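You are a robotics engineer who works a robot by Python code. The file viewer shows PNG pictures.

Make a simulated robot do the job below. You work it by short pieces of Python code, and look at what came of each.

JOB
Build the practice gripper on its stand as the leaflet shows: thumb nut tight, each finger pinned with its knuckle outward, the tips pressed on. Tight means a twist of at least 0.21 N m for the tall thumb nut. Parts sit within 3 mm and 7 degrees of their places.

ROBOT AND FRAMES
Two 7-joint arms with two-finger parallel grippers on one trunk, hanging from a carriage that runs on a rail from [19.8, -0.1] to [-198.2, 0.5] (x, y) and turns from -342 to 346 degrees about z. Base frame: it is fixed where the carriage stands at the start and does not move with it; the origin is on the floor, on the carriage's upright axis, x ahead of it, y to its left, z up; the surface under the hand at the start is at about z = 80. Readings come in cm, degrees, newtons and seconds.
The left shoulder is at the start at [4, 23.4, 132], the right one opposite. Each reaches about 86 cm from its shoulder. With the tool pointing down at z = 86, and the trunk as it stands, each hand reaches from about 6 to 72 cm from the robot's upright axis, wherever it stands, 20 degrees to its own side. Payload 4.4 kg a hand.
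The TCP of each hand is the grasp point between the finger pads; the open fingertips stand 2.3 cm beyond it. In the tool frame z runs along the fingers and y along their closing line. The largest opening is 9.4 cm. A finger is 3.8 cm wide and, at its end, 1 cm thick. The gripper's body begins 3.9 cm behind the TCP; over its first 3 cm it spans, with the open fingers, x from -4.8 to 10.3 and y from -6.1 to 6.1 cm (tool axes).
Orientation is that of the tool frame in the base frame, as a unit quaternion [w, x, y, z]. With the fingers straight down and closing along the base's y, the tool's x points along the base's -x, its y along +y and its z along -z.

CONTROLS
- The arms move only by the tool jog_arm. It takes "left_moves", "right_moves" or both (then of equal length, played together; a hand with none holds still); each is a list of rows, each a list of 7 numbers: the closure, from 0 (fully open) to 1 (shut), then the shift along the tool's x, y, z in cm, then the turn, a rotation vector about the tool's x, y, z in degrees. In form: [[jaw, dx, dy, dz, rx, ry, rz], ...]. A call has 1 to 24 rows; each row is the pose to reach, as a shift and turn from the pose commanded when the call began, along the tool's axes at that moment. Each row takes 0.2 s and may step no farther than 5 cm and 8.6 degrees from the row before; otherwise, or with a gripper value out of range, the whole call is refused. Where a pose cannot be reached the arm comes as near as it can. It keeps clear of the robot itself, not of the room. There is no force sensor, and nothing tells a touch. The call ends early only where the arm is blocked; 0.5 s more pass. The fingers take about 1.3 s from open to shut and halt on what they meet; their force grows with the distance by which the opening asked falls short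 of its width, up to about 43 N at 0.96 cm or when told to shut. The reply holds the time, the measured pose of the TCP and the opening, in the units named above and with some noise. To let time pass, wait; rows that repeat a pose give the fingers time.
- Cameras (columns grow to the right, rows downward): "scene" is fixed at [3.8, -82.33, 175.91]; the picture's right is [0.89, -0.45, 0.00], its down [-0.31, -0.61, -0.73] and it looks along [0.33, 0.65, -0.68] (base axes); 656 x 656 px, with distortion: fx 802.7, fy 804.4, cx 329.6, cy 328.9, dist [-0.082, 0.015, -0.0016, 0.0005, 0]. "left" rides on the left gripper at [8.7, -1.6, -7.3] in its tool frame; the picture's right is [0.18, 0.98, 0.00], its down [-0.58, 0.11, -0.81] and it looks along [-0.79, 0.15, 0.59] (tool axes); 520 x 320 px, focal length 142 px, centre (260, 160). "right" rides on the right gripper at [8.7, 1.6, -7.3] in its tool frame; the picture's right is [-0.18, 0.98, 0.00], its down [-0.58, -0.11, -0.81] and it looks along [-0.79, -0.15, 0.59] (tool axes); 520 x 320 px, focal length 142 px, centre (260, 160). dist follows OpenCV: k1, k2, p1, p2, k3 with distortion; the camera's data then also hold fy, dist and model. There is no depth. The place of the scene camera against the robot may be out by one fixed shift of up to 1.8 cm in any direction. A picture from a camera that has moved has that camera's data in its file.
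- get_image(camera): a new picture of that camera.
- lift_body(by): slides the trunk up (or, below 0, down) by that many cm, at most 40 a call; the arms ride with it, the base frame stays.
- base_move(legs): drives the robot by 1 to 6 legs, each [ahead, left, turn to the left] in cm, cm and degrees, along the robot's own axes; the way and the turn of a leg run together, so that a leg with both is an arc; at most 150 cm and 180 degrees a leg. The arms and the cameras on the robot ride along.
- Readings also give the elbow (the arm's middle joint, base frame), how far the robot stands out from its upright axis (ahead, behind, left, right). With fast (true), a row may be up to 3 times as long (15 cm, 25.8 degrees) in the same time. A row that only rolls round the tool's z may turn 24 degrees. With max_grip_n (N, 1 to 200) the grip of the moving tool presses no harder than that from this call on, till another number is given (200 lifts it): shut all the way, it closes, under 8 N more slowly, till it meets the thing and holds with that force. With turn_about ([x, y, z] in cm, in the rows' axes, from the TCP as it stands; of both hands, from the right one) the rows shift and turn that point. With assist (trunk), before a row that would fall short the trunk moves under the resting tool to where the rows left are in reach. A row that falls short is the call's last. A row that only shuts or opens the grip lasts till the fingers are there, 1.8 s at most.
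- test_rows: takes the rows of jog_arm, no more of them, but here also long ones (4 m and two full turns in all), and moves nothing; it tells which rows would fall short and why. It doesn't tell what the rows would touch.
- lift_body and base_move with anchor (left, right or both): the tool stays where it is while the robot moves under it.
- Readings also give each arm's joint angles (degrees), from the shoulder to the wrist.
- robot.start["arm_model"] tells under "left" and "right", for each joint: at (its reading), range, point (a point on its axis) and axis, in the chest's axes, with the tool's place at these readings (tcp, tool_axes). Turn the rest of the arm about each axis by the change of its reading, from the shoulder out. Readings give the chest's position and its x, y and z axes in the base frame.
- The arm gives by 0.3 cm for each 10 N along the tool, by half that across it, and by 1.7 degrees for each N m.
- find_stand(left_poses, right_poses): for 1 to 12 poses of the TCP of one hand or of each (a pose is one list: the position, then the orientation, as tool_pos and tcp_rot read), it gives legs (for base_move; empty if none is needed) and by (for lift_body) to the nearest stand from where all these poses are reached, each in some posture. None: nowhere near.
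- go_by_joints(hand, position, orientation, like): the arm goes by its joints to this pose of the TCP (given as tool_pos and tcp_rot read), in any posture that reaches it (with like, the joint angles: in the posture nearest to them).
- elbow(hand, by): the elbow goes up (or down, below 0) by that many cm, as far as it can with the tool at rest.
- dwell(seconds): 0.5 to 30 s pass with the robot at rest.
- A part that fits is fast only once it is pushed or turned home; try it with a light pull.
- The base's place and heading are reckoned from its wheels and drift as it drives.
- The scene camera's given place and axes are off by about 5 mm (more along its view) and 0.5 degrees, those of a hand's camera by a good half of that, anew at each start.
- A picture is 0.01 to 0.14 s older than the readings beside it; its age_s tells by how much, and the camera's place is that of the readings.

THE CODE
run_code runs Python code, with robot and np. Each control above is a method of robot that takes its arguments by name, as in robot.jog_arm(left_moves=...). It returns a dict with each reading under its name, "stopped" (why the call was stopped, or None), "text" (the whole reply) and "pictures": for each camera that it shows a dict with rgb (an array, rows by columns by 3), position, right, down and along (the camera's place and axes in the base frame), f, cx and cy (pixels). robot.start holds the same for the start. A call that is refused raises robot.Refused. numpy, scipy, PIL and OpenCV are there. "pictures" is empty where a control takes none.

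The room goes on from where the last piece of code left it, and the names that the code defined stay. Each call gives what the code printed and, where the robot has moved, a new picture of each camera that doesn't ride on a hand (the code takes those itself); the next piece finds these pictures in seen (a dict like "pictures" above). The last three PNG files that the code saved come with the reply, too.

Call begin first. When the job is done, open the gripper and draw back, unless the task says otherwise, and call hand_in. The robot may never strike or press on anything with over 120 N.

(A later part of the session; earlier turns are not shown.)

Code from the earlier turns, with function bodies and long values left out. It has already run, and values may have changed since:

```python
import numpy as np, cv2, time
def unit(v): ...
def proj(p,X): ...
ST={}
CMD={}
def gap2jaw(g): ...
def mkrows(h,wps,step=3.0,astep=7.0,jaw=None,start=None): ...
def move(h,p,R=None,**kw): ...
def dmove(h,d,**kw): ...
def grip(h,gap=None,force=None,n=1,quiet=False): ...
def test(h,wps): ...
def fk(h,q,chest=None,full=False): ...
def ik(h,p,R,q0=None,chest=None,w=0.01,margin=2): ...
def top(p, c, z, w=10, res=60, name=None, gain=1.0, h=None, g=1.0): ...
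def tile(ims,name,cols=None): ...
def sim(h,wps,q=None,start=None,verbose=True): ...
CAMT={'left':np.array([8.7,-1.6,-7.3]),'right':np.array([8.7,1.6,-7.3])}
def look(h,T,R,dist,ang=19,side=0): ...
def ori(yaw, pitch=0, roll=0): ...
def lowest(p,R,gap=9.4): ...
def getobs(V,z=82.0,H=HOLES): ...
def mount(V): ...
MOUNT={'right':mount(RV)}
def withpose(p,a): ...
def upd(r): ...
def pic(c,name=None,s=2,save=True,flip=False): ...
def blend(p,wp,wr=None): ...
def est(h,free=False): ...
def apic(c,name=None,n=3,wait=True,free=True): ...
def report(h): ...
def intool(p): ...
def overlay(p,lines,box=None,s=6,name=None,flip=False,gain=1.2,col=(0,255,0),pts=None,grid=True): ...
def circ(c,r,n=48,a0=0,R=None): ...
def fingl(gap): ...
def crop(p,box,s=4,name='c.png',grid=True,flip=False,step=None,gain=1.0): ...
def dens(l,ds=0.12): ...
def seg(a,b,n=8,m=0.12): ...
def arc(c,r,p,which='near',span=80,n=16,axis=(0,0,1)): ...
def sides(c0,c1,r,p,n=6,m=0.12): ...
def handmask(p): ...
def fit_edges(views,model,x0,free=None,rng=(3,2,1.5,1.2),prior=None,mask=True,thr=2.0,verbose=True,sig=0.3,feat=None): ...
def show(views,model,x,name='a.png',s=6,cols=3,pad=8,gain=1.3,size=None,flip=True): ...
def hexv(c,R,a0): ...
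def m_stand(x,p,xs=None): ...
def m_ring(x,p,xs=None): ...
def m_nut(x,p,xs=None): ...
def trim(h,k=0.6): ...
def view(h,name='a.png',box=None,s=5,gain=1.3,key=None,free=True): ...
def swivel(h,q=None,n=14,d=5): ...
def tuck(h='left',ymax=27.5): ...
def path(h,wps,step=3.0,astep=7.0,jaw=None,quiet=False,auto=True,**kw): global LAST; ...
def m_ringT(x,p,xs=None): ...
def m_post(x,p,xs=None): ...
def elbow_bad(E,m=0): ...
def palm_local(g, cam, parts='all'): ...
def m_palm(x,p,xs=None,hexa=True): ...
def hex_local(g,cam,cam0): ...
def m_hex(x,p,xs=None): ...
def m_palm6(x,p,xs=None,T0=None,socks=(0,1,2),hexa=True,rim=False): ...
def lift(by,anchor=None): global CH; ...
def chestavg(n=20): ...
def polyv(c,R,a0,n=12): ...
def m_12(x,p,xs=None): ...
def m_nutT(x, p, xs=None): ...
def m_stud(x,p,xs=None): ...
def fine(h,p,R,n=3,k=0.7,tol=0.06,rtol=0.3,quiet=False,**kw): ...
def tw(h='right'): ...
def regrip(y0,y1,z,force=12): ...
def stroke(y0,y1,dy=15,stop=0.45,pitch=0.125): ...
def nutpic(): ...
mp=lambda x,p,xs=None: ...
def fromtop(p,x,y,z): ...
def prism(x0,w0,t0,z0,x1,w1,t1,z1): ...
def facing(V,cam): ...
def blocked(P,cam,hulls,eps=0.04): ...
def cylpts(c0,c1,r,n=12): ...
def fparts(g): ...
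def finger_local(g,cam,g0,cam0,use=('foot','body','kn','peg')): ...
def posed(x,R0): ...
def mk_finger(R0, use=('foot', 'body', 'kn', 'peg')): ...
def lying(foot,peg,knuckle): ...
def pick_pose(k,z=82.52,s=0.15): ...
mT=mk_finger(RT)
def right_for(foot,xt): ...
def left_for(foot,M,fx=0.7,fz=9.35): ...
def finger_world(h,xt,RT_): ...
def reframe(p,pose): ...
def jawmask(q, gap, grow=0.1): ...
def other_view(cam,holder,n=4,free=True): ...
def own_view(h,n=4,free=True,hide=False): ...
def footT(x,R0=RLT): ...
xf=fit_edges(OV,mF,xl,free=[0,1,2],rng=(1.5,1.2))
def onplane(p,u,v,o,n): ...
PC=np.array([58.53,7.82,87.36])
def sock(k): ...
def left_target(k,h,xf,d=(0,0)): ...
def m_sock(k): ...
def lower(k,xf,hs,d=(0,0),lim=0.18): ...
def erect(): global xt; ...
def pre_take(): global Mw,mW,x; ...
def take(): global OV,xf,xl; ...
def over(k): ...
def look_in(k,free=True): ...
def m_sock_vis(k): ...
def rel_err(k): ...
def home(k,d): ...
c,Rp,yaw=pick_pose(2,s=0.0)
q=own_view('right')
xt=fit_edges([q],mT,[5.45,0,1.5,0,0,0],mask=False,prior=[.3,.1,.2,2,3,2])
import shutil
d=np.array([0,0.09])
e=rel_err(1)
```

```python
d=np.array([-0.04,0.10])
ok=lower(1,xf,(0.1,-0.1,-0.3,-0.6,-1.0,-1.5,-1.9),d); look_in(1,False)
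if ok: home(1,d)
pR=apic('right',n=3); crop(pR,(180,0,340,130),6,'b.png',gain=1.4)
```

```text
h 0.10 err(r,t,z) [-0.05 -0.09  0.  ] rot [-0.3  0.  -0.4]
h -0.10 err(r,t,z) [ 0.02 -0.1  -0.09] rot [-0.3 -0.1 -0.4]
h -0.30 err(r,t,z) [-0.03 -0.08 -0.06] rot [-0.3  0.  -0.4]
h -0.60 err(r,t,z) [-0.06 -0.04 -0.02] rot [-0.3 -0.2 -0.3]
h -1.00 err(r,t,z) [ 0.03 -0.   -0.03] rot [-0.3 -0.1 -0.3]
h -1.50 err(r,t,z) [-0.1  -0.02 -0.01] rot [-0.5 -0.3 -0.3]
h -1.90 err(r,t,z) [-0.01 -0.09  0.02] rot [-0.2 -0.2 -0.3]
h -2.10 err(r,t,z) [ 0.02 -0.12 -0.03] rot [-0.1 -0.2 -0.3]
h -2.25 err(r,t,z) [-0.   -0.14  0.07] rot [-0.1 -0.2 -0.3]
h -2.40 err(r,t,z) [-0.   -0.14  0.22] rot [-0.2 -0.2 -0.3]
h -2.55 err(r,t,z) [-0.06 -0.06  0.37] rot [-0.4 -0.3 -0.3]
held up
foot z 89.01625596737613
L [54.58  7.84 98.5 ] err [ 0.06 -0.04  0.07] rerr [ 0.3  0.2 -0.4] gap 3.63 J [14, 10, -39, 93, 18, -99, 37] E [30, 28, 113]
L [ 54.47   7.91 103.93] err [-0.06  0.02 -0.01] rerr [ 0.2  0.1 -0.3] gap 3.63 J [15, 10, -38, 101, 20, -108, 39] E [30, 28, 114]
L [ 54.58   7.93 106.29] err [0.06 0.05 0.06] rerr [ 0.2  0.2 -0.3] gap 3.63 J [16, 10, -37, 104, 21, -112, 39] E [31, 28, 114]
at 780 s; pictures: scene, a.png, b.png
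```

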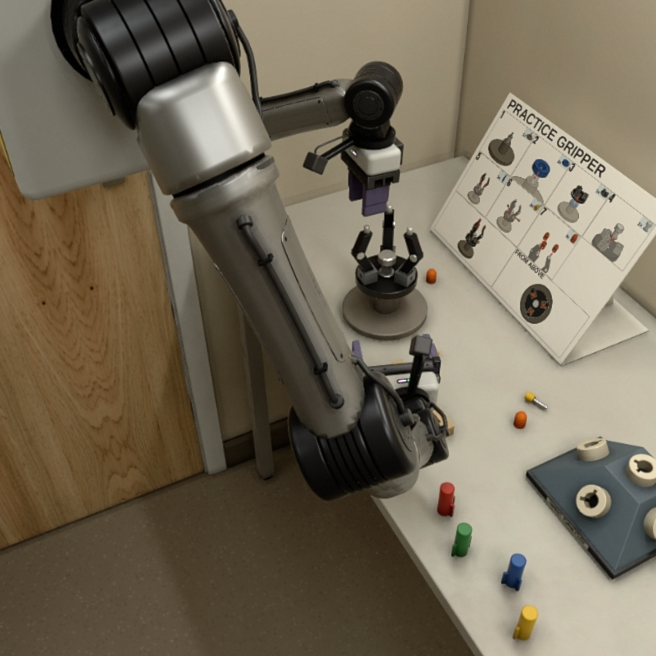

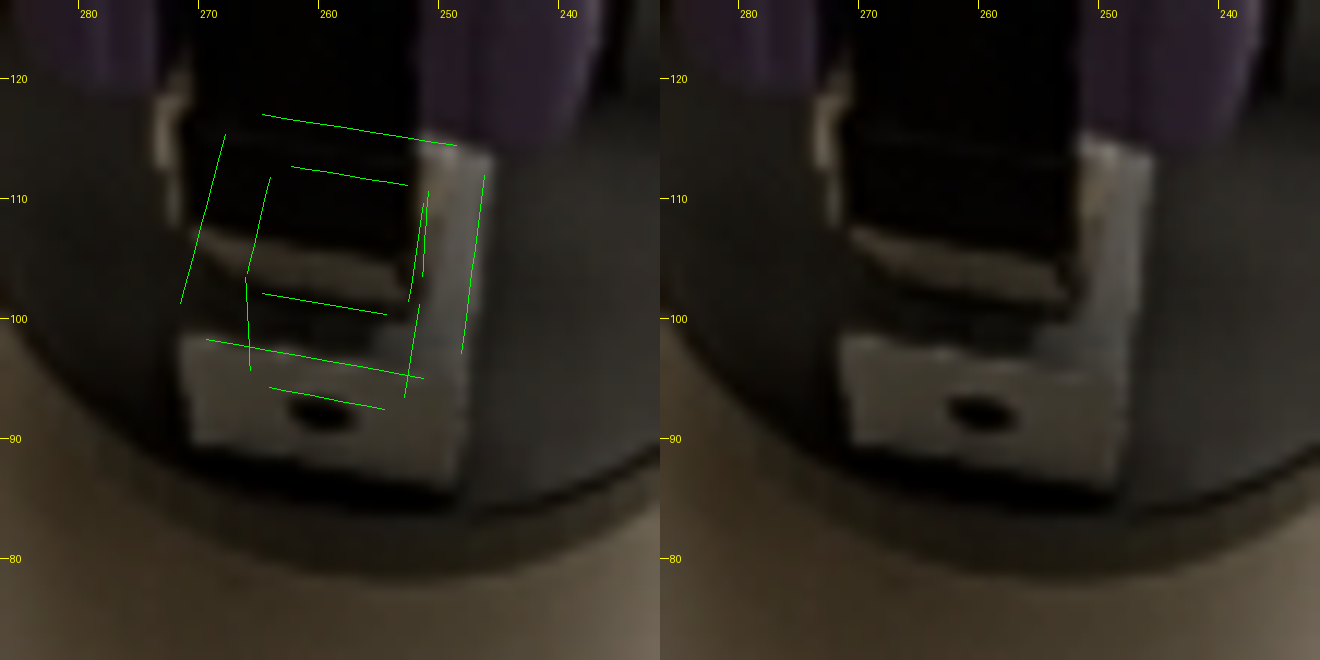

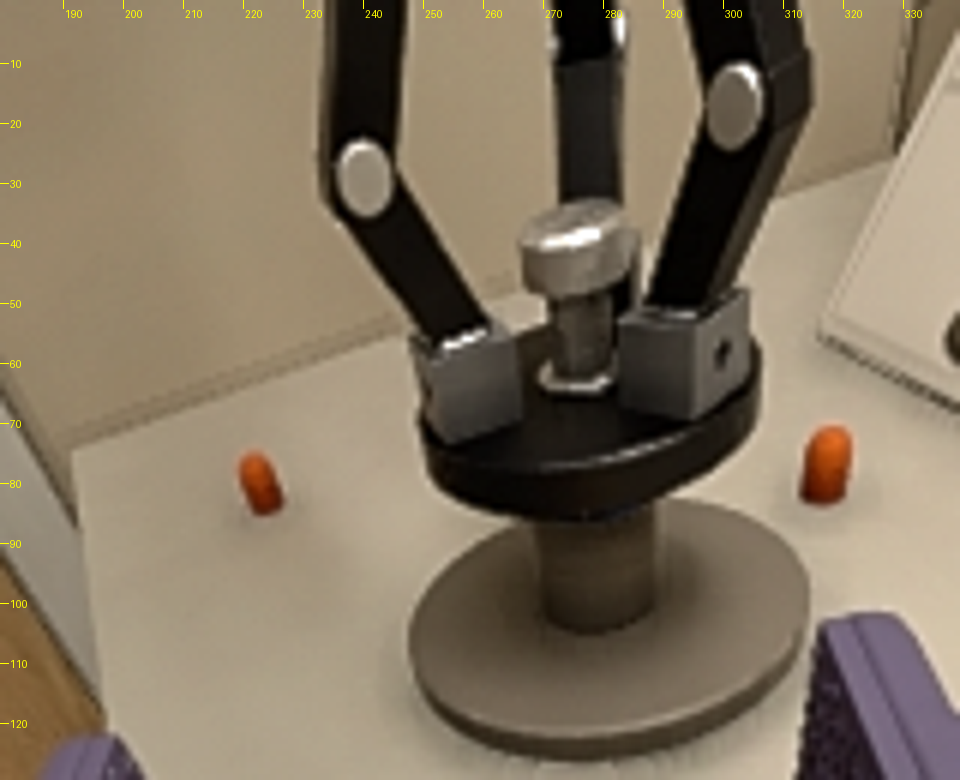

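```python
path('left',[((57,20,105.5),ori(20)),((62,30,103),ori(20))],jaw=0)
for w in [((48,-14,96),ori(70,70,170)),((48,-15,97),ori(70,40,130)),((50,-13,95),ori(170))]: move('right',*w,astep=6,quiet=True)
lift(-8)
PINV={1:[],2:[],3:[]}
def survey(k,T,yaws,dist=15.5):
    for y in yaws:
        fine('right',*look('right',T,ori(y),dist,25),quiet=True); PINV[k].append(apic('right',n=4))
    report('right')
survey(1,(47,-4,80.7),(170,90,0))
survey(2,(59.7,-7.5,80.7),(0,90,160))
survey(3,(68,-22,80.7),(160,80,0))
C={1:(47,-4),2:(59.7,-7),3:(68,-22)}
tile([top(p,C[k],80.7,w=9,res=55,gain=1.4) for k in (1,2,3) for p in PINV[k]],'a.png',3)
```

```text
L [ 62.05  29.99 102.92] err [ 0.05 -0.01 -0.08] rerr [-0.1  0.3 -0.2] gap 9.39 J [14, 11, -2, 91, 12, -105, 22] E [30, 31, 114]
chest [14.19, 0.05, 140.98] [ 14.04   0.01 140.99]
R [49.17 -4.69 87.43] err [ 0.01 -0.02  0.01] rerr [-0.1 -0.2  0. ] gap 9.35 J [13, 13, -52, 95, 18, -92, 52] E [28, -30, 105]
R [57.97 -6.11 87.41] err [ 0.07  0.02 -0.01] rerr [ 0.1  0.1 -0.2] gap 9.35 J [44, 20, -85, 81, 48, -73, -94] E [43, -33, 115]
R [ 70.16 -22.65  87.43] err [-0.    0.02  0.01] rerr [ 0.1 -0.  -0.2] gap 9.35 J [39, 22, -54, 59, 45, -75, 28] E [42, -35, 114]
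at 828 s; pictures: scene, a.png
```

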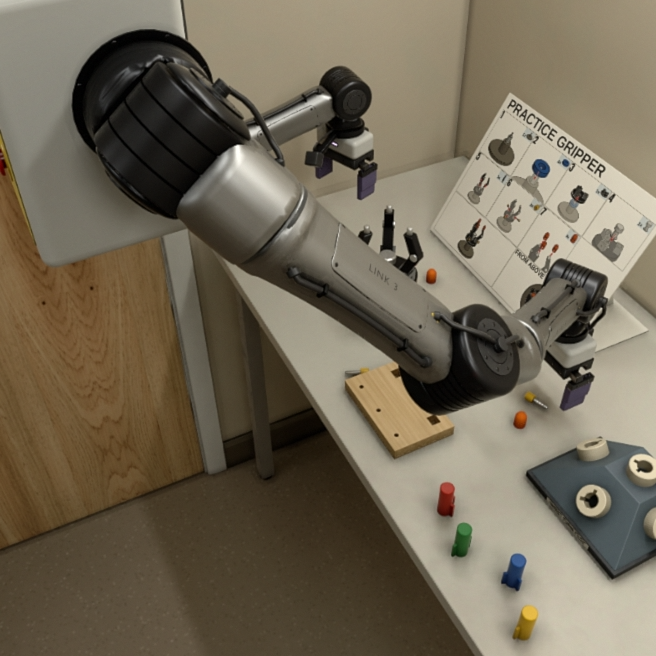

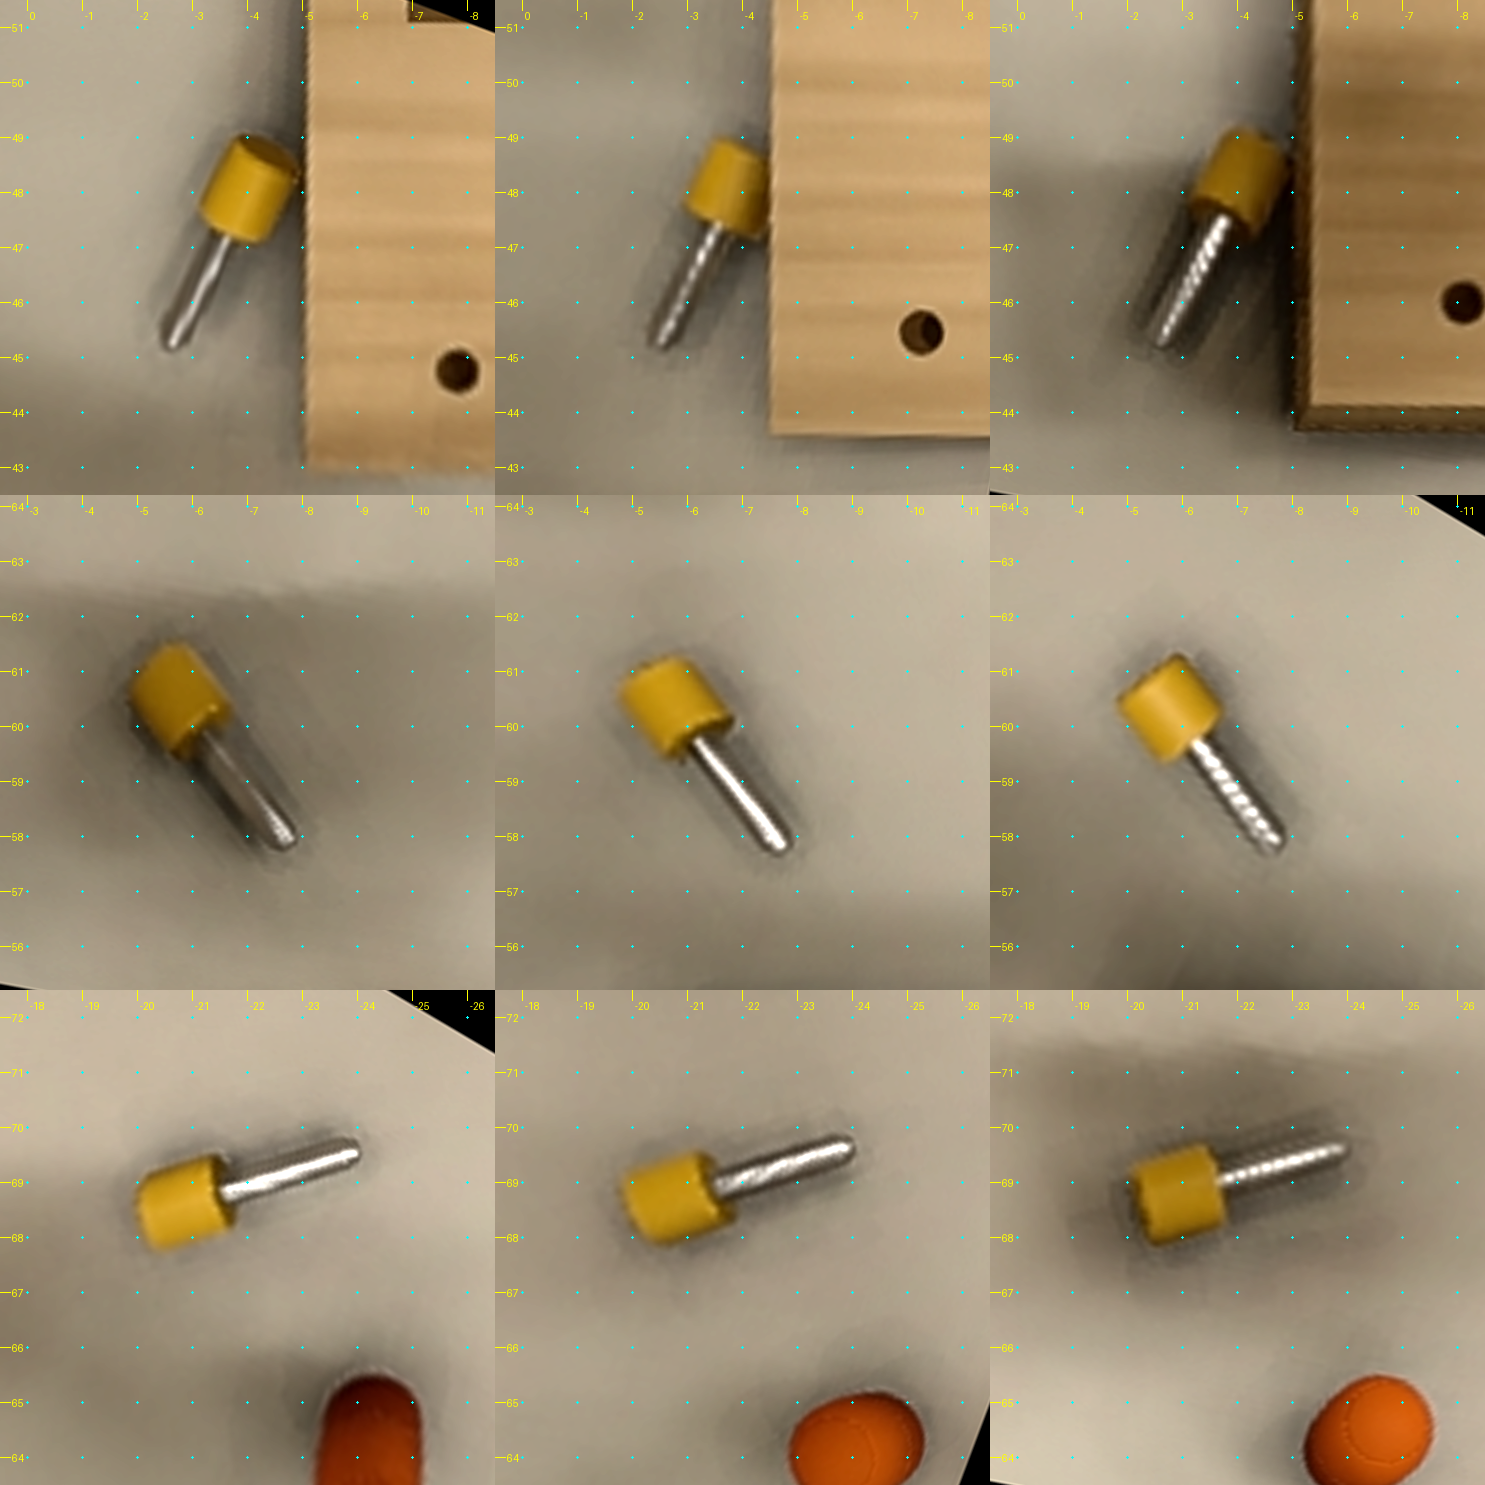

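```python
lib21=r'''
def dirv(az,el): return np.array([np.cos(np.radians(el))*np.cos(np.radians(az)),np.cos(np.radians(el))*np.sin(np.radians(az)),np.sin(np.radians(el))])
def mk_pin(use=('head','shank','tip')):
    # x: junction (3), azimuth, elevation of the shank's direction, [rh, Lh, rs, Ls]
    def m(x,p,xs=None):
        xs=x if xs is None else xs
        J=np.array(x[:3]); a=dirv(x[3],x[4]); rh,Lh,rs,Ls=x[5:9] if len(x)>5 else GPIN
        c=unit(p['position']-np.array(xs[:3]))@dirv(xs[3],xs[4]); L=[]
        if 'head' in use:
            L+=sides(J-Lh*a,J,rh,p,8)
            L.append(arc(J-Lh*a,rh,p,'near' if c>0 else 'far',70,10,a))
            if c<0: L.append(arc(J,rh,p,'near',70,10,a))
        if 'shank' in use: L+=sides(J+0.5*a,J+(Ls-0.35)*a,rs,p,12,0.05)
        if 'tip' in use:
            v=unit(p['position']-J-Ls*a); e=unit(np.cross(v,a)); f=np.cross(e,v); t=np.radians(np.linspace(-50,50,6))
            L.append(J+(Ls-0.22)*a+0.22*(np.cos(t)[:,None]*f+np.sin(t)[:,None]*e))
        return L
    return m
m_pin=mk_pin()
'''
open('lib21.py','w').write(lib21); exec(lib21)
GPIN=[0.7,1.5,0.3,2.6]
init={1:(47.45,-3.65,80.65,153,-8),2:(59.85,-6.15,80.65,-140,-8),3:(68.95,-21.55,80.65,-74,-8)}
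XPIN={}
for k in (2,3,1):
    x=fit_edges(PINV[k],m_pin,init[k],rng=(2.5,2,1.5))
    XPIN[k]=fit_edges(PINV[k],m_pin,np.r_[x,GPIN],rng=(1.5,1.2))
tile(sum([show(PINV[k],m_pin,XPIN[k],None,size=420,gain=1.4) for k in (1,2,3)],[]),'a.png',3)
```

```text
fit [  59.81   -6.16   80.5  -141.97   -7.02] sd [0.01 0.01 0.02 0.3  0.79] medpx 0.57 n 148
fit [  59.82   -6.19   80.61 -142.57   -3.14    0.66    1.34    0.22    2.53] sd [0.01 0.01 0.01 0.25 0.65 0.01 0.02 0.01 0.02] medpx 0.21 n 158
fit [ 68.9  -21.74  80.56 -74.4   -2.99] sd [0.01 0.01 0.01 0.25 0.63] medpx 0.35 n 152
fit [ 68.88 -21.55  80.64 -72.24  -5.11   0.65   1.29   0.21   2.79] sd [0.01 0.02 0.01 0.2  0.55 0.01 0.02 0.   0.03] medpx 0.15 n 167
fit [ 47.41  -3.68  80.42 153.14  -1.25] sd [0.01 0.01 0.02 0.37 0.7 ] medpx 0.39 n 139
fit [ 47.54  -3.73  80.61 150.67  -5.34   0.7    1.24   0.2    2.74] sd [0.02 0.01 0.02 0.32 1.04 0.01 0.03 0.01 0.03] medpx 0.26 n 169
at 828 s; pictures: a.png
```

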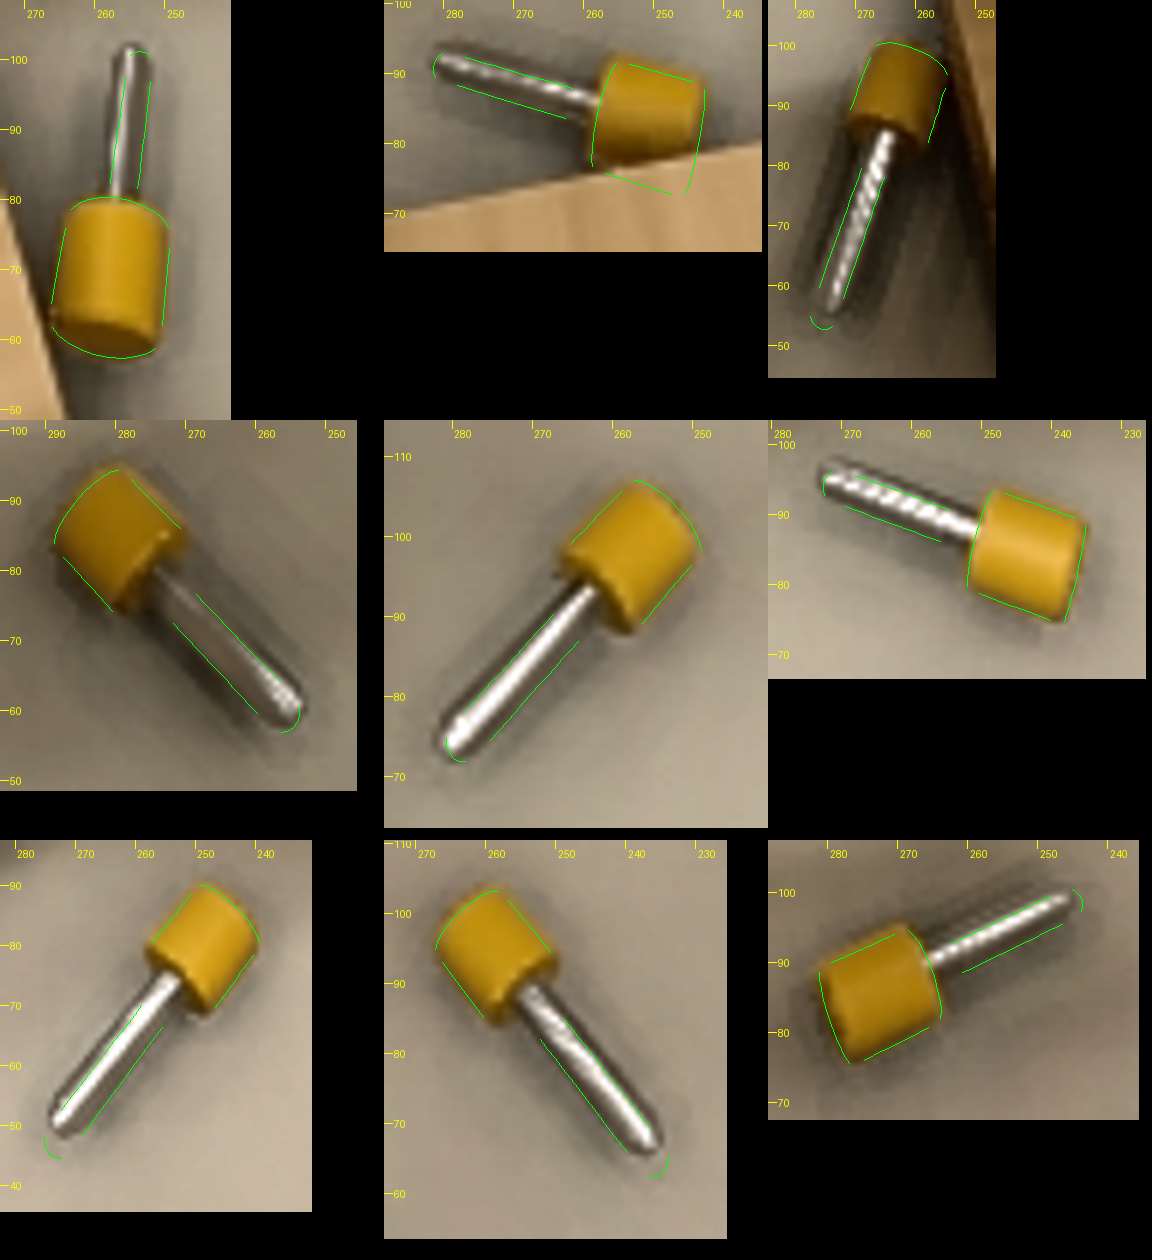

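```python
GPIN=[0.7,1.4,0.3,2.58]
yel=lambda im:np.stack([(im[...,0]+im[...,1]-2*im[...,2])/(im.sum(-1)+30)*150],-1)
mh=mk_pin(('head',))
AZ={1:153.4,2:-141.9,3:-74.5}
for k in (1,2,3):
    XPIN[k]=fit_edges(PINV[k],mh,np.r_[XPIN[k][:2],80.7,AZ[k],0,GPIN],free=[0,1,2,5,6],rng=(2,1.5,1.2),feat=yel)
HOLEZ=90.13
def pin_frame(k,side):
    # tool frame for insertion: tool +x outward, tool z along side*tangent
    S,M=sock(k); er,et=M[:,0],M[:,1]; z=side*et
    return np.array([PC[0],PC[1],HOLEZ])+4.83*er,er,np.stack([er,np.cross(z,er),z],1)
for h,k,side in (('right',2,1),('right',1,-1),('left',0,-1)):
    Hh,er,R=pin_frame(k,side); p=Hh+2.4*er-1.7*R[:,2]
    print(h,k,p,R[:,2],'lowest',lowest(p,R,1.4))
    for q0 in ([10,25,-50,70,0,40,0],[10,25,-50,70,0,40,100],[10,25,-50,70,0,40,-100]):
        q,e=ik(h,p,R,q0); print('  ',q.round(0),round(e,2),fk(h,q,full=True)[2][3].round(0))
```

```text
fit [ 47.5   -3.71  80.83 153.4    0.     0.65   1.34   0.3    2.58] sd [0.01 0.01 0.03 0.01 0.02] medpx 0.31 n 91
fit [  59.86   -6.15   80.66 -141.9     0.      0.67    1.28    0.3     2.58] sd [0.02 0.01 0.02 0.01 0.03] medpx 0.19 n 88
fit [ 68.89 -21.69  80.75 -74.5    0.     0.65   1.45   0.3    2.58] sd [0.01 0.01 0.02 0.01 0.02] medpx 0.17 n 85
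right 2 [60.37  0.63 90.13] [0.89 0.46 0.  ] lowest 84.03
   [ -4.  -7. -18.  72. -30.  21. -70.] 0.0 [ 18. -18. 104.]
   [ 19.  16. -73.  72. -97. -41.  41.] 0.0 [ 31. -31. 107.]
   [  -0.    1.  -31.   72.   12.   19. -101.] 0.0 [ 20. -22. 103.]
right 1 [51.24  6.42 90.13] [ 0.04  1.   -0.  ] lowest 84.03
   [  38.   18. -101.   67.   19.   41.  111.] 0.0 [ 40. -32. 112.]
   [ 28.  18. -81.  67. -10.  40. 128.] 0.0 [ 36. -32. 109.]
   [   6.   10.  -40.   83.  -90.   47. -170.] 5.51 [ 24. -28. 104.]
left 0 [60.97 14.84 90.13] [ 0.84 -0.54 -0.  ] lowest 84.03
   [ -3.  14. -21.  77. -24.  25. -55.] 0.0 [ 19.  32. 104.]
   [ -5.   6.  -9.  77. -50.  31. -39.] 0.0 [ 18.  27. 104.]
   [  3.  24. -39.  77.  18.  24. -86.] 0.0 [ 22.  37. 106.]
at 828 s; pictures: none, as the robot has not moved
```

```python
J=np.array([68.89,-21.65,80.7]); az=-74.5; a=dirv(az,0); Rp=ori(az)
c=J-2.4*a; c[2]=82.42
move('right',c+[0,0,5],Rp,jaw=gap2jaw(2.8))
fine('right',c+[0,0,2],Rp)
fine('right',c,Rp,step=0.7)
q=own_view('right',n=4); xp0=np.r_[-2.4,0,1.72,180,0,GPIN]
overlay(q,m_pin(xp0,q),(225,105,295,185),10,'a.png',flip=True,gain=2)
```

```text
R [ 68.3  -19.34  87.34] err [ 0.05 -0.01 -0.08] rerr [-0.   0.1 -0.4] gap 2.81 J [31, 16, -40, 64, 31, -82, 101] E [39, -32, 111]
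R [ 68.25 -19.37  84.4 ] err [ 0.   -0.04 -0.02] rerr [ 0.   0.1 -0.2] gap 2.81 J [31, 14, -40, 57, 30, -77, 98] E [39, -31, 111]
R [ 68.29 -19.35  82.42] err [ 0.05 -0.01 -0.  ] rerr [0.  0.1 0.2] gap 2.81 J [32, 12, -40, 52, 30, -73, 96] E [39, -29, 111]
at 834 s; pictures: scene, a.png
```

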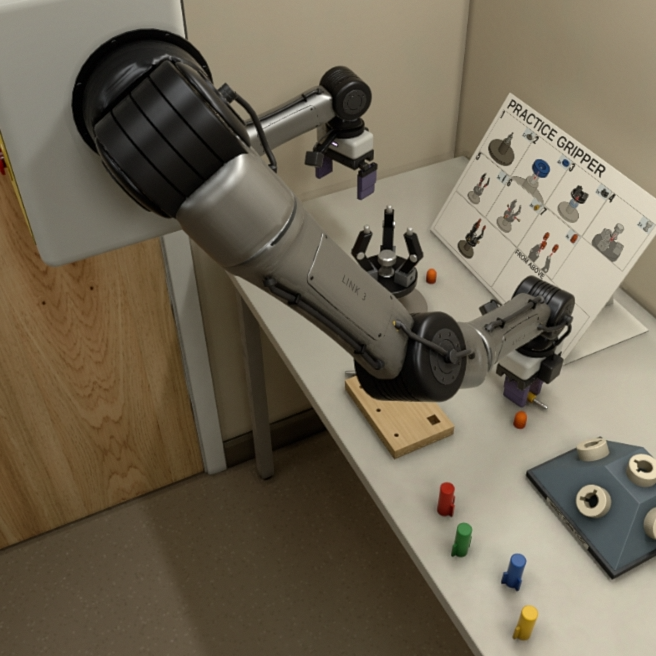

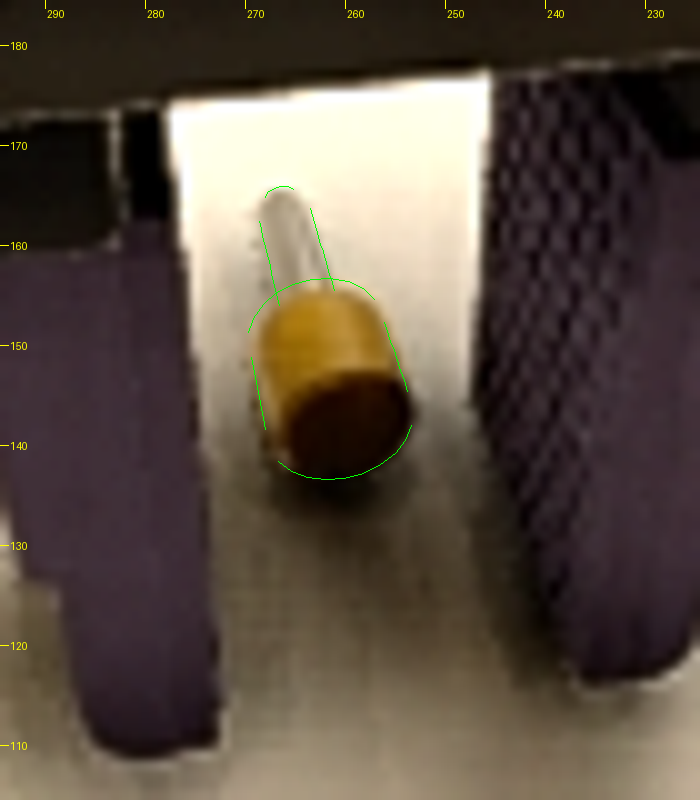

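```python
grip('right',None,force=25)
q0=own_view('right',n=4)
dmove('right',(0,0,3),step=1)
q=own_view('right',n=4)
tile([overlay(qq,m_pin(xp0,qq),(240,120,285,180),12,None,flip=True,gain=2) for qq in (q0,q)]+[crop(q,(240,120,285,180),12,None,flip=True,gain=2)],'a.png')
```

```text
R [ 68.31 -19.33  82.45] err [0.06 0.01 0.03] rerr [0.  0.1 0.3] gap 1.25 J [32, 12, -40, 52, 30, -73, 96] E [40, -29, 111]
R [ 68.19 -19.3   85.38] err [-0.06  0.04 -0.04] rerr [0.  0.1 0.4] gap 1.25 J [31, 14, -39, 60, 30, -79, 98] E [39, -31, 110]
at 837 s; pictures: scene, a.png
```

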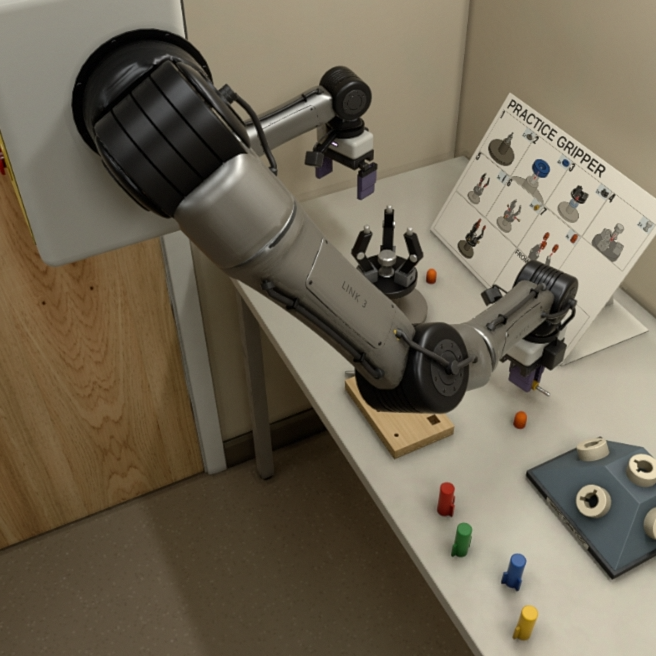

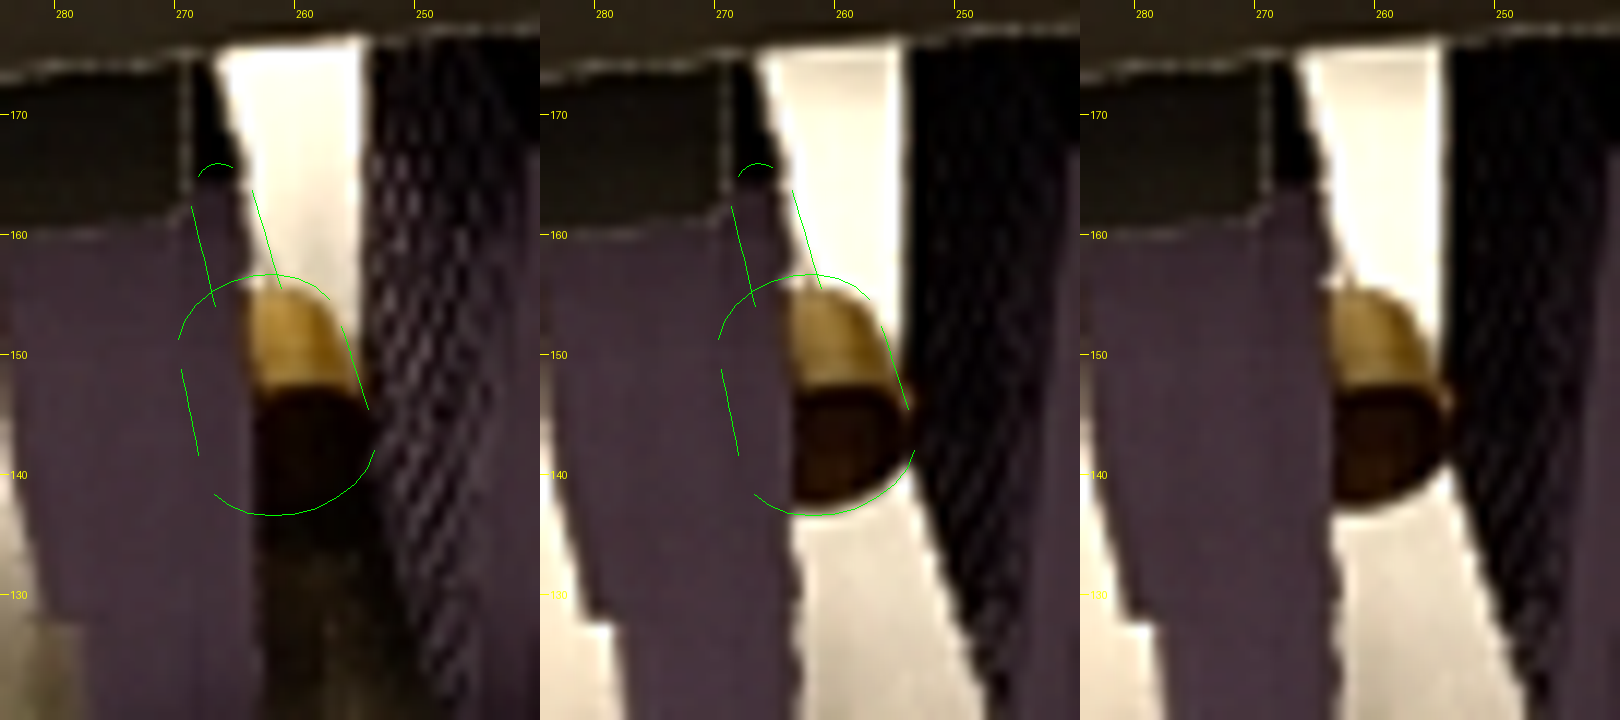

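```python
lib22=r'''
from scipy.spatial import cKDTree
def boxpts(x0,x1,y0,y1,z0,z1,d=0.6):
    g=[np.linspace(a,b,max(2,int(np.ceil((b-a)/d))+1)) for a,b in((x0,x1),(y0,y1),(z0,z1))]
    P=np.stack(np.meshgrid(*g,indexing='ij'),-1); m=np.ones(P.shape[:3],bool); m[1:-1,1:-1,1:-1]=False
    return P[m]
HC={}
def handcloud(h,gap):
    key=(h,round(gap,1))
    if key in HC: return HC[key]
    g=gap/2; L=[]
    for s in(-1,1):
        for z0,z1,t,w in((0.3,2.3,1.05,1.9),(-2.4,0.3,1.7,1.9),(-3.9,-2.4,2.2,2.1)):
            L.append(boxpts(-w,w,g,g+t,z0,z1,0.35)*[1,s,1])
    L.append(boxpts(-4.8,4.8,-6.1,6.1,-10,-3.9,0.8))
    cy=CAMT[h][1]; L.append(boxpts(4.8,10.8,cy-2.2,cy+2.2,-10,-5,0.8))
    for z in np.arange(-21,-10,1.0): L.append(circ((0,0,z),5.6,24))
    HC[key]=np.vstack(L); return HC[key]
def assembly(tips=False):
    L=[circ((PC[0],PC[1],z),r,60) for z,r in((80,7.5),(81.5,7.5),(81.5,5),(87.4,5.2),(88.2,5.2),(89,5.2),(89,4),(92.9,1.5))]
    for k in range(3):
        S,M=sock(k); L.append(boxpts(-1.25,1.25,-1.35,1.35,-2.2,0,0.3)@M.T+S)
        for z in np.arange(2.3,13 if tips else 11,0.3):
            x=np.interp(z,[2.3,6.12,9.7],[0,1.65,0])+0.04*z; w=0.9
            L.append(boxpts(x-w,x+w,-0.95,0.95,z-2.15,z-2.1,0.45)@M.T+S)
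    return np.vstack(L)
def clear(h,p,R,gap=None,tips=False,other=None):
    gap=ST[h+'_finger_gap'] if gap is None else gap
    P=handcloud(h,gap)@R.T+p; o='left' if h=='right' else 'right'
    op,oR=other or CMD[o]
    O=handcloud(o,ST[o+'_finger_gap'])@oR.T+op
    dA=cKDTree(assembly(tips)).query(P)[0].min(); dO=cKDTree(O).query(P)[0].min()
    n=unit([-25.2,0,17.5]); m=(P[:,1]>-19)&(P[:,1]<28)&(P[:,2]<108)
    dL=((P[m]-[78,0,80.5])@n).min() if m.any() else 99
    return dict(asm=round(float(dA),1),other=round(float(dO),1),leaf=round(float(dL),1),z=round(float(P[:,2].min()),1),ymax=round(float(P[:,1].max()),1))
def pclear(h,wps,gap=None,tips=False,start=None,other=None):
    C=[clear(h,p,R,gap,tips,other) for p,R in mkrows(h,wps,2,10,start=start)]
    r={k:(max if k=='ymax' else min)(c[k] for c in C) for k in C[0]}; print('path',h,r); return r
'''
open('lib22.py','w').write(lib22); exec(lib22)
GPIN=[0.65,1.35,0.3,2.58]
Hh,er,Ri=pin_frame(2,1)
def pin_tcp(out): return Hh+(2.4+2.58+out)*er-1.75*Ri[:,2]
for o in (3,0.3,-2.58): print(o,clear('right',pin_tcp(o),Ri))
wr=[((64,-19,93),ori(-30)),((62,-18,94),ori(60)),((62,-16,94),ori(27.6,30,90)),(pin_tcp(9)+[0,0,2],ori(27.6,75,90)),(pin_tcp(6),Ri),(pin_tcp(3),Ri)]
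s=sim('right',wr); pclear('right',wr); test('right',wr)
T=Hh+4.3*er
for y in (-150,-100,-60,0,150):
    w=look('left',T,ori(y),16,22); q,e=ik('left',*w); print(y,w[0],clear('left',*w,gap=9.4,other=(pin_tcp(3),Ri)),q.round(0),round(e,2))
```

```text
3 {'asm': 3.4, 'other': 24.8, 'leaf': 14.5, 'z': 84.0, 'ymax': -1.6}
0.3 {'asm': 2.5, 'other': 22.6, 'leaf': 15.6, 'z': 84.0, 'ymax': 0.8}
-2.58 {'asm': 0.1, 'other': 20.1, 'leaf': 16.7, 'z': 84.0, 'ymax': 3.4}
sim right maxerr 0.02 elbow y -45.8 -16.1 zmin 103.6 end q [ -3. -11.  -3.  72. -59.  28. -46.] elbow [ 19. -16. 104.]
path right {'asm': 3.4, 'other': 24.8, 'leaf': 9.2, 'z': 84.0, 'ymax': -1.6}
right hand would fall short: row 3, 4, 5, 6 (row 3: the arm would meet the robot's body; short by 0.4 cm and 57.0 degrees; another posture of the arm reaches the last pose; with assist the robot looks for a place from which the rows are in reach)
-150 [60.73 -2.19 97.64] {'asm': 0.0, 'other': 1.3, 'leaf': 18.9, 'z': 95.3, 'ymax': 6.5} [ 35.   4. -56.  83.  31. -99. -95.] 0.0
-100 [62.92 -3.06 97.64] {'asm': 1.9, 'other': 0.1, 'leaf': 15.9, 'z': 95.3, 'ymax': 8.2} [  32.   -3.  -46.   77.   21. -101.  -54.] 0.0
-60 [64.67 -2.3  97.64] {'asm': 2.7, 'other': 0.6, 'leaf': 14.5, 'z': 95.3, 'ymax': 7.3} [  30.   -7.  -37.   74.   13. -102.  -22.] 0.0
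0 [65.48  0.37 97.64] {'asm': 1.7, 'other': 2.9, 'leaf': 17.2, 'z': 95.3, 'ymax': 7.3} [  26.  -12.  -23.   75.    0. -103.   26.] 0.0
150 [60.09  0.53 97.64] {'asm': 0.1, 'other': 0.2, 'leaf': 18.1, 'z': 95.3, 'ymax': 8.2} [  14.  -21.  -14.   87.  -17. -105.  164.] 0.0
at 837 s; pictures: scene
```

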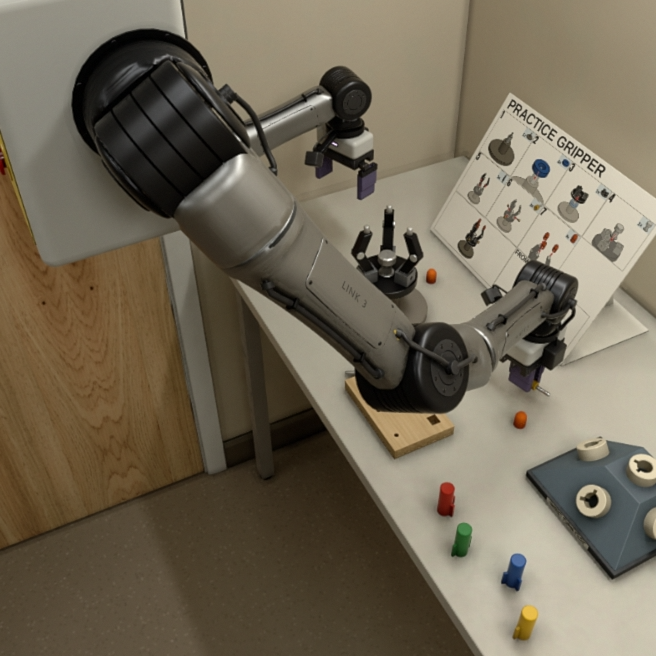

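```python
path('right',wr[:1]); 
r=upd(robot.elbow(hand='right',by=8)); report('right')
move('right',*wr[1])
s=sim('right',wr[2:]); print(np.array([np.r_[o[0],o[2]] for o in s])[::3].round(0)); r=test('right',wr[2:])
```

```text
R [ 64.   -19.03  93.18] err [ 0.   -0.03  0.18] rerr [-0.  0. -0.] gap 1.24 J [30, 26, -48, 85, 39, -89, 69] E [38, -38, 112]
R [ 64.11 -19.06  93.1 ] err [ 0.11 -0.06  0.1 ] rerr [-0.1 -0.1 -0.1] gap 1.24 J [49, 34, -80, 85, 57, -74, 83] E [43, -42, 120]
R [ 61.94 -18.08  93.97] err [-0.06 -0.08 -0.03] rerr [-0.3  0.1  0.2] gap 1.24 J [58, 36, -95, 90, 62, -68, 1] E [46, -43, 124]
sim right maxerr 0.02 elbow y -45.5 -33.4 zmin 107.4 end q [  19.   20.  -69.   71. -104.  -37.   49.] elbow [ 31. -33. 107.]
[[  58.   36.  -96.   92.   59.  -66.   -2.   45.  -43.  124.]
 [  59.   37.  -99.   96.   48.  -60.  -10.   45.  -44.  124.]
 [  59.   39. -103.   99.   37.  -53.  -18.   44.  -45.  125.]
 [  59.   41. -106.  101.   26.  -44.  -27.   44.  -45.  125.]
 [  45.   39.  -94.   97.   -6.  -37.  -12.   40.  -45.  119.]
 [  29.   33.  -75.   88.  -46.  -28.    6.   35.  -41.  113.]
 [  20.   24.  -66.   76.  -97.  -30.   44.   31.  -36.  108.]]
every row is in reach
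at 843 s; pictures: scene
```

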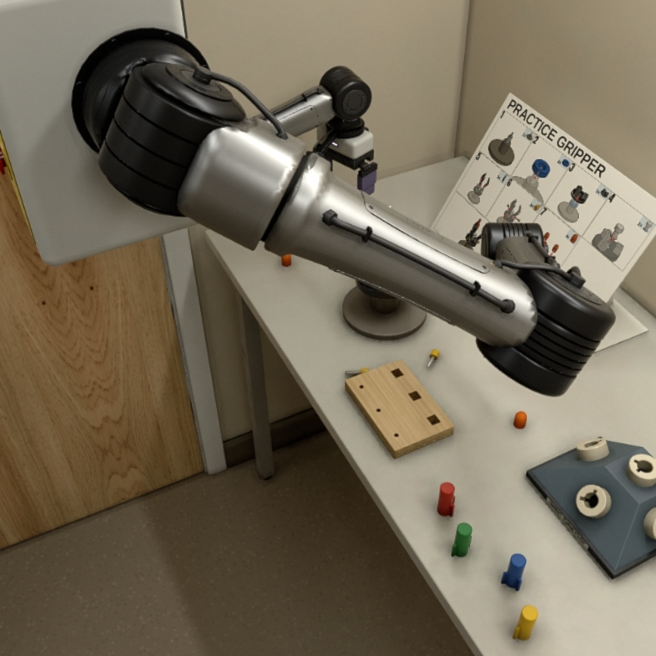

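```python
for w in wr[2:-1]: move('right',*w,astep=6,quiet=True)
fine('right',*wr[-1],step=1.5)
lib23=r'''
def campose(h,P,R):
    t,Rm=MOUNT[h]; C=R@Rm
    return dict(position=P+R@t,right=C[:,0],down=C[:,1],along=C[:,2],f=142.3,cx=260,cy=160)
def find_view(h,T,others,n=1500,yaws=(-150,130),pitch=(0,40),dist=(11,18),tips=False,want=None,seed=0,margin=1.8,top=6,gap=None,pyaw=(-80,30)):
    rg=np.random.default_rng(seed); T=np.atleast_2d(T); o='left' if h=='right' else 'right'
    gap=ST[h+'_finger_gap'] if gap is None else gap
    O=np.vstack([handcloud(o,ST[o+'_finger_gap'])@R.T+p for p,R in others]); A=assembly(tips); tree=cKDTree(np.vstack([O,A])); H=handcloud(h,gap); own=cKDTree(H)
    tO=cKDTree(np.vstack([handcloud(o,ST[o+'_finger_gap'])@others[-1][1].T+others[-1][0],A]))
    out=[]
    for i in range(n):
        y=rg.uniform(*yaws); pi=rg.uniform(*pitch); py=rg.uniform(*pyaw); R=ori(py,pi,y-py)
        p,_=look(h,T.mean(0),R,rg.uniform(*dist),rg.uniform(12,45),rg.uniform(-45,45))
        c=campose(h,p,R); uv=proj(c,T)
        if uv[:,0].min()<30 or uv[:,0].max()>490 or uv[:,1].min()<15 or uv[:,1].max()>170: continue
        v=unit(c['position']-T.mean(0))
        if want is not None and v@unit(want)<0.85: continue
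        S=np.vstack([t+np.linspace(0.08,0.72,30)[:,None]*(c['position']-t) for t in T])
        if own.query((S-p)@R)[0].min()<0.6 or tO.query(S)[0].min()<0.45: continue
        P=H@R.T+p
        if P[:,2].min()<84 or P[:,1].max()>42: continue
        m=(P[:,1]>-19)&(P[:,1]<28)&(P[:,2]<108)
        if m.any() and ((P[m]-[78,0,80.5])@unit([-25.2,0,17.5])).min()<2.5: continue
        if tree.query(P,distance_upper_bound=margin)[0].min()<margin: continue
        out.append((np.linalg.norm(c['position']-T.mean(0)),p,R,(round(py),round(pi),round(y-py)),v,uv.mean(0)))
    out.sort(key=lambda o:o[0]); res=[]
    for o_ in out[:25]:
        q,e=ik(h,o_[1],o_[2],margin=6); E=fk(h,q,full=True)[2][3]
        if e<0.05: res.append((o_[1],o_[2])); print(len(res)-1,'d %.1f'%o_[0],o_[1],o_[3],'dir',o_[4],'uv',o_[5].round(0),'q',q.round(0),'E',E.round(0))
        if len(res)>=top: break
    return res
'''
open('lib23.py','w').write(lib23); exec(lib23)
et=Ri[:,2]
oth=[(pin_tcp(o),Ri) for o in (-2.58,0,3)]
print('top'); VA=find_view('left',[Hh+0.2*er,Hh+3*er,Hh+5.5*er],oth,n=3000,want=et*0.5+[0,0,1]+er*0.3)
print('front'); VB=find_view('left',[Hh+0.2*er,Hh+3*er,Hh+5.5*er],oth,n=5000,want=et+[0,0,0.55]+er*0.2,pitch=(0,60))
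```

```text
R [62.94 -4.38 90.18] err [ 0.02 -0.04  0.05] rerr [0.  0.1 0.2] gap 1.24 J [21, 21, -71, 72, -101, -38, 48] E [32, -34, 108]
top
front
0 d 15.8 [65.75 -5.6  98.86] (-76, 24, -62) dir [0.53 0.18 0.83] uv [132.  57.] q [ 32.   1. -44.  78.  36. -81. -94.] E [ 40.  22. 110.]
at 851 s; pictures: scene
```

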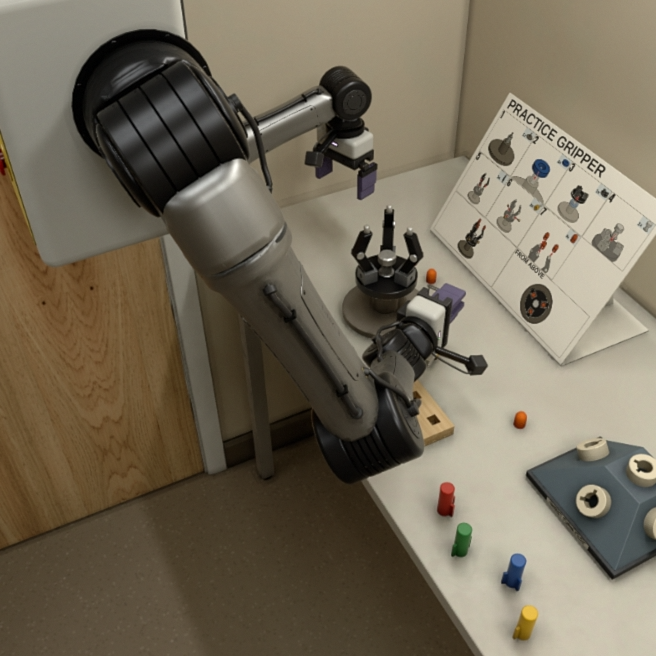

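```python
t=time.time()
TT=[Hh+0.9*er,Hh+3*er,Hh+5.0*er]
print('top'); VA=find_view('left',TT,oth,n=8000,want=et*0.3+[0,0,1]+er*0.5,gap=0.0,yaws=(-200,150),dist=(11,20),pyaw=(-100,30))
print('front'); VB=find_view('left',TT,oth,n=20000,want=et+[0,0,0.5]+er*0.1,pitch=(0,50),gap=0.0,yaws=(-200,0),dist=(11,20),pyaw=(-130,0))
print(time.time()-t)
```

```text
top
0 d 14.0 [70.4   0.98 95.11] (-87, 32, 115) dir [ 0.08 -0.06  0.99] uv [366.  63.] q [ 28. -15.   1.  64.  18. -87.  34.] E [ 37.  14. 110.]
1 d 14.7 [71.5   4.26 92.65] (-93, 33, 151) dir [0.44 0.02 0.9 ] uv [374.  67.] q [ 32. -15.   9.  55.  15. -87.  57.] E [ 40.  14. 112.]
2 d 15.0 [65.8  -8.6  94.36] (-74, 0, -67) dir [ 0.62 -0.17  0.76] uv [130.  60.] q [ 38. -11. -49.  55.  22. -89. -95.] E [ 42.  14. 114.]
3 d 15.2 [67.   -5.68 97.48] (-54, 13, -65) dir [0.45 0.2  0.87] uv [148.  43.] q [ 35.  -3. -46.  72.  25. -86. -74.] E [ 41.  19. 112.]
4 d 15.6 [70.32  5.68 94.9 ] (-96, 8, 172) dir [ 0.5  -0.19  0.85] uv [361.  59.] q [ 29. -17.   0.  65.  -7. -95.  83.] E [ 38.  13. 111.]
5 d 15.8 [66.69 -6.21 96.41] (-72, 10, -66) dir [0.6  0.07 0.79] uv [150.  79.] q [ 36.  -4. -47.  67.  28. -86. -93.] E [ 42.  19. 112.]
front
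0 d 13.4 [69.18 -0.68 92.67] (-123, 43, 22) dir [0.65 0.73 0.21] uv [181.  84.] q [ 44. -12.  -6.  29.  35. -91. -94.] E [ 46.  16. 117.]
1 d 13.7 [68.89 -1.42 94.49] (-119, 37, 12) dir [0.66 0.65 0.38] uv [178.  71.] q [ 38.  -9. -15.  46.  39. -92. -91.] E [ 43.  17. 114.]
2 d 13.8 [69.94 -2.8  94.87] (-109, 28, 4) dir [0.67 0.54 0.51] uv [143.  58.] q [ 37.  -9. -23.  51.  35. -87. -84.] E [ 42.  17. 113.]
3 d 13.9 [67.01 -4.85 97.07] (-106, 26, -17) dir [0.64 0.34 0.69] uv [148.  38.] q [ 33.  -6. -32.  64.  38. -89. -91.] E [ 41.  18. 111.]
4 d 13.9 [68.65 -5.21 95.77] (-105, 20, -11) dir [0.67 0.31 0.67] uv [130.  44.] q [ 36.  -8. -32.  57.  32. -86. -85.] E [ 42.  17. 113.]
5 d 14.2 [69.94 -1.66 93.58] (-110, 16, 9) dir [0.6  0.56 0.57] uv [158.  88.] q [ 37.  -8. -29.  52.  28. -86. -75.] E [ 42.  17. 113.]
14.903345346450806
at 851 s; pictures: none, as the robot has not moved
```

```python
lib24=r'''
def plan(h,wps,gap=None,tips=False):
    s=sim(h,wps); A=cKDTree(assembly(tips)); o='left' if h=='right' else 'right'
    O=cKDTree(handcloud(o,ST[o+'_finger_gap'])@CMD[o][1].T+CMD[o][0])
    F=np.vstack([np.linspace(x[2],x[3],12) for x in s])
    r=pclear(h,wps,gap,tips); r['fore']=round(float(A.query(F)[0].min()-5.5),1); r['fore_other']=round(float(O.query(F)[0].min()-5.5),1)
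    r['j6']=round(max(abs(x[0][5]) for x in s)); r['j7']=round(max(abs(x[0][6]) for x in s)); r['err']=round(max(x[1] for x in s),2)
    print('  forearm',r['fore'],r['fore_other'],'j6',r['j6'],'j7',r['j7']); return r
def go(h,wps,m=1.2,gap=None,tips=False,zmin=83,**kw):
    r=plan(h,wps,gap,tips)
    if min(r['asm'],r['other'],r['leaf'],r['fore'],r['fore_other'])<m or r['z']<zmin or r['err']>0.1 or (h=='left' and r['j6']>113) or r['j7']>170 or r['ymax']>45: raise RuntimeError('plan refused')
    path(h,wps,**kw)
'''
open('lib24.py','w').write(lib24); exec(lib24)
grip('left',0.6)
wl=[((71,22,97),ori(-40,10,65)),((73,10,97.5),ori(-80,25,108)),VA[0]]
plan('left',wl)
```

```text
L [62.1  30.03 94.95] err [ 0.1   0.03 -0.05] rerr [ 0.   0.3 -0.2] gap 0.63 J [14, 11, -2, 91, 11, -105, 22] E [30, 30, 106]
sim left maxerr 0.00 elbow y 13.7 29.3 zmin 106.3 end q [ 27. -15.   1.  65.  18. -87.  35.] elbow [ 37.  14. 110.]
path left {'asm': 2.1, 'other': 4.5, 'leaf': 10.8, 'z': 92.1, 'ymax': 36.4}
  forearm 3.9 13.0 j6 103 j7 35
at 853 s; pictures: scene
```

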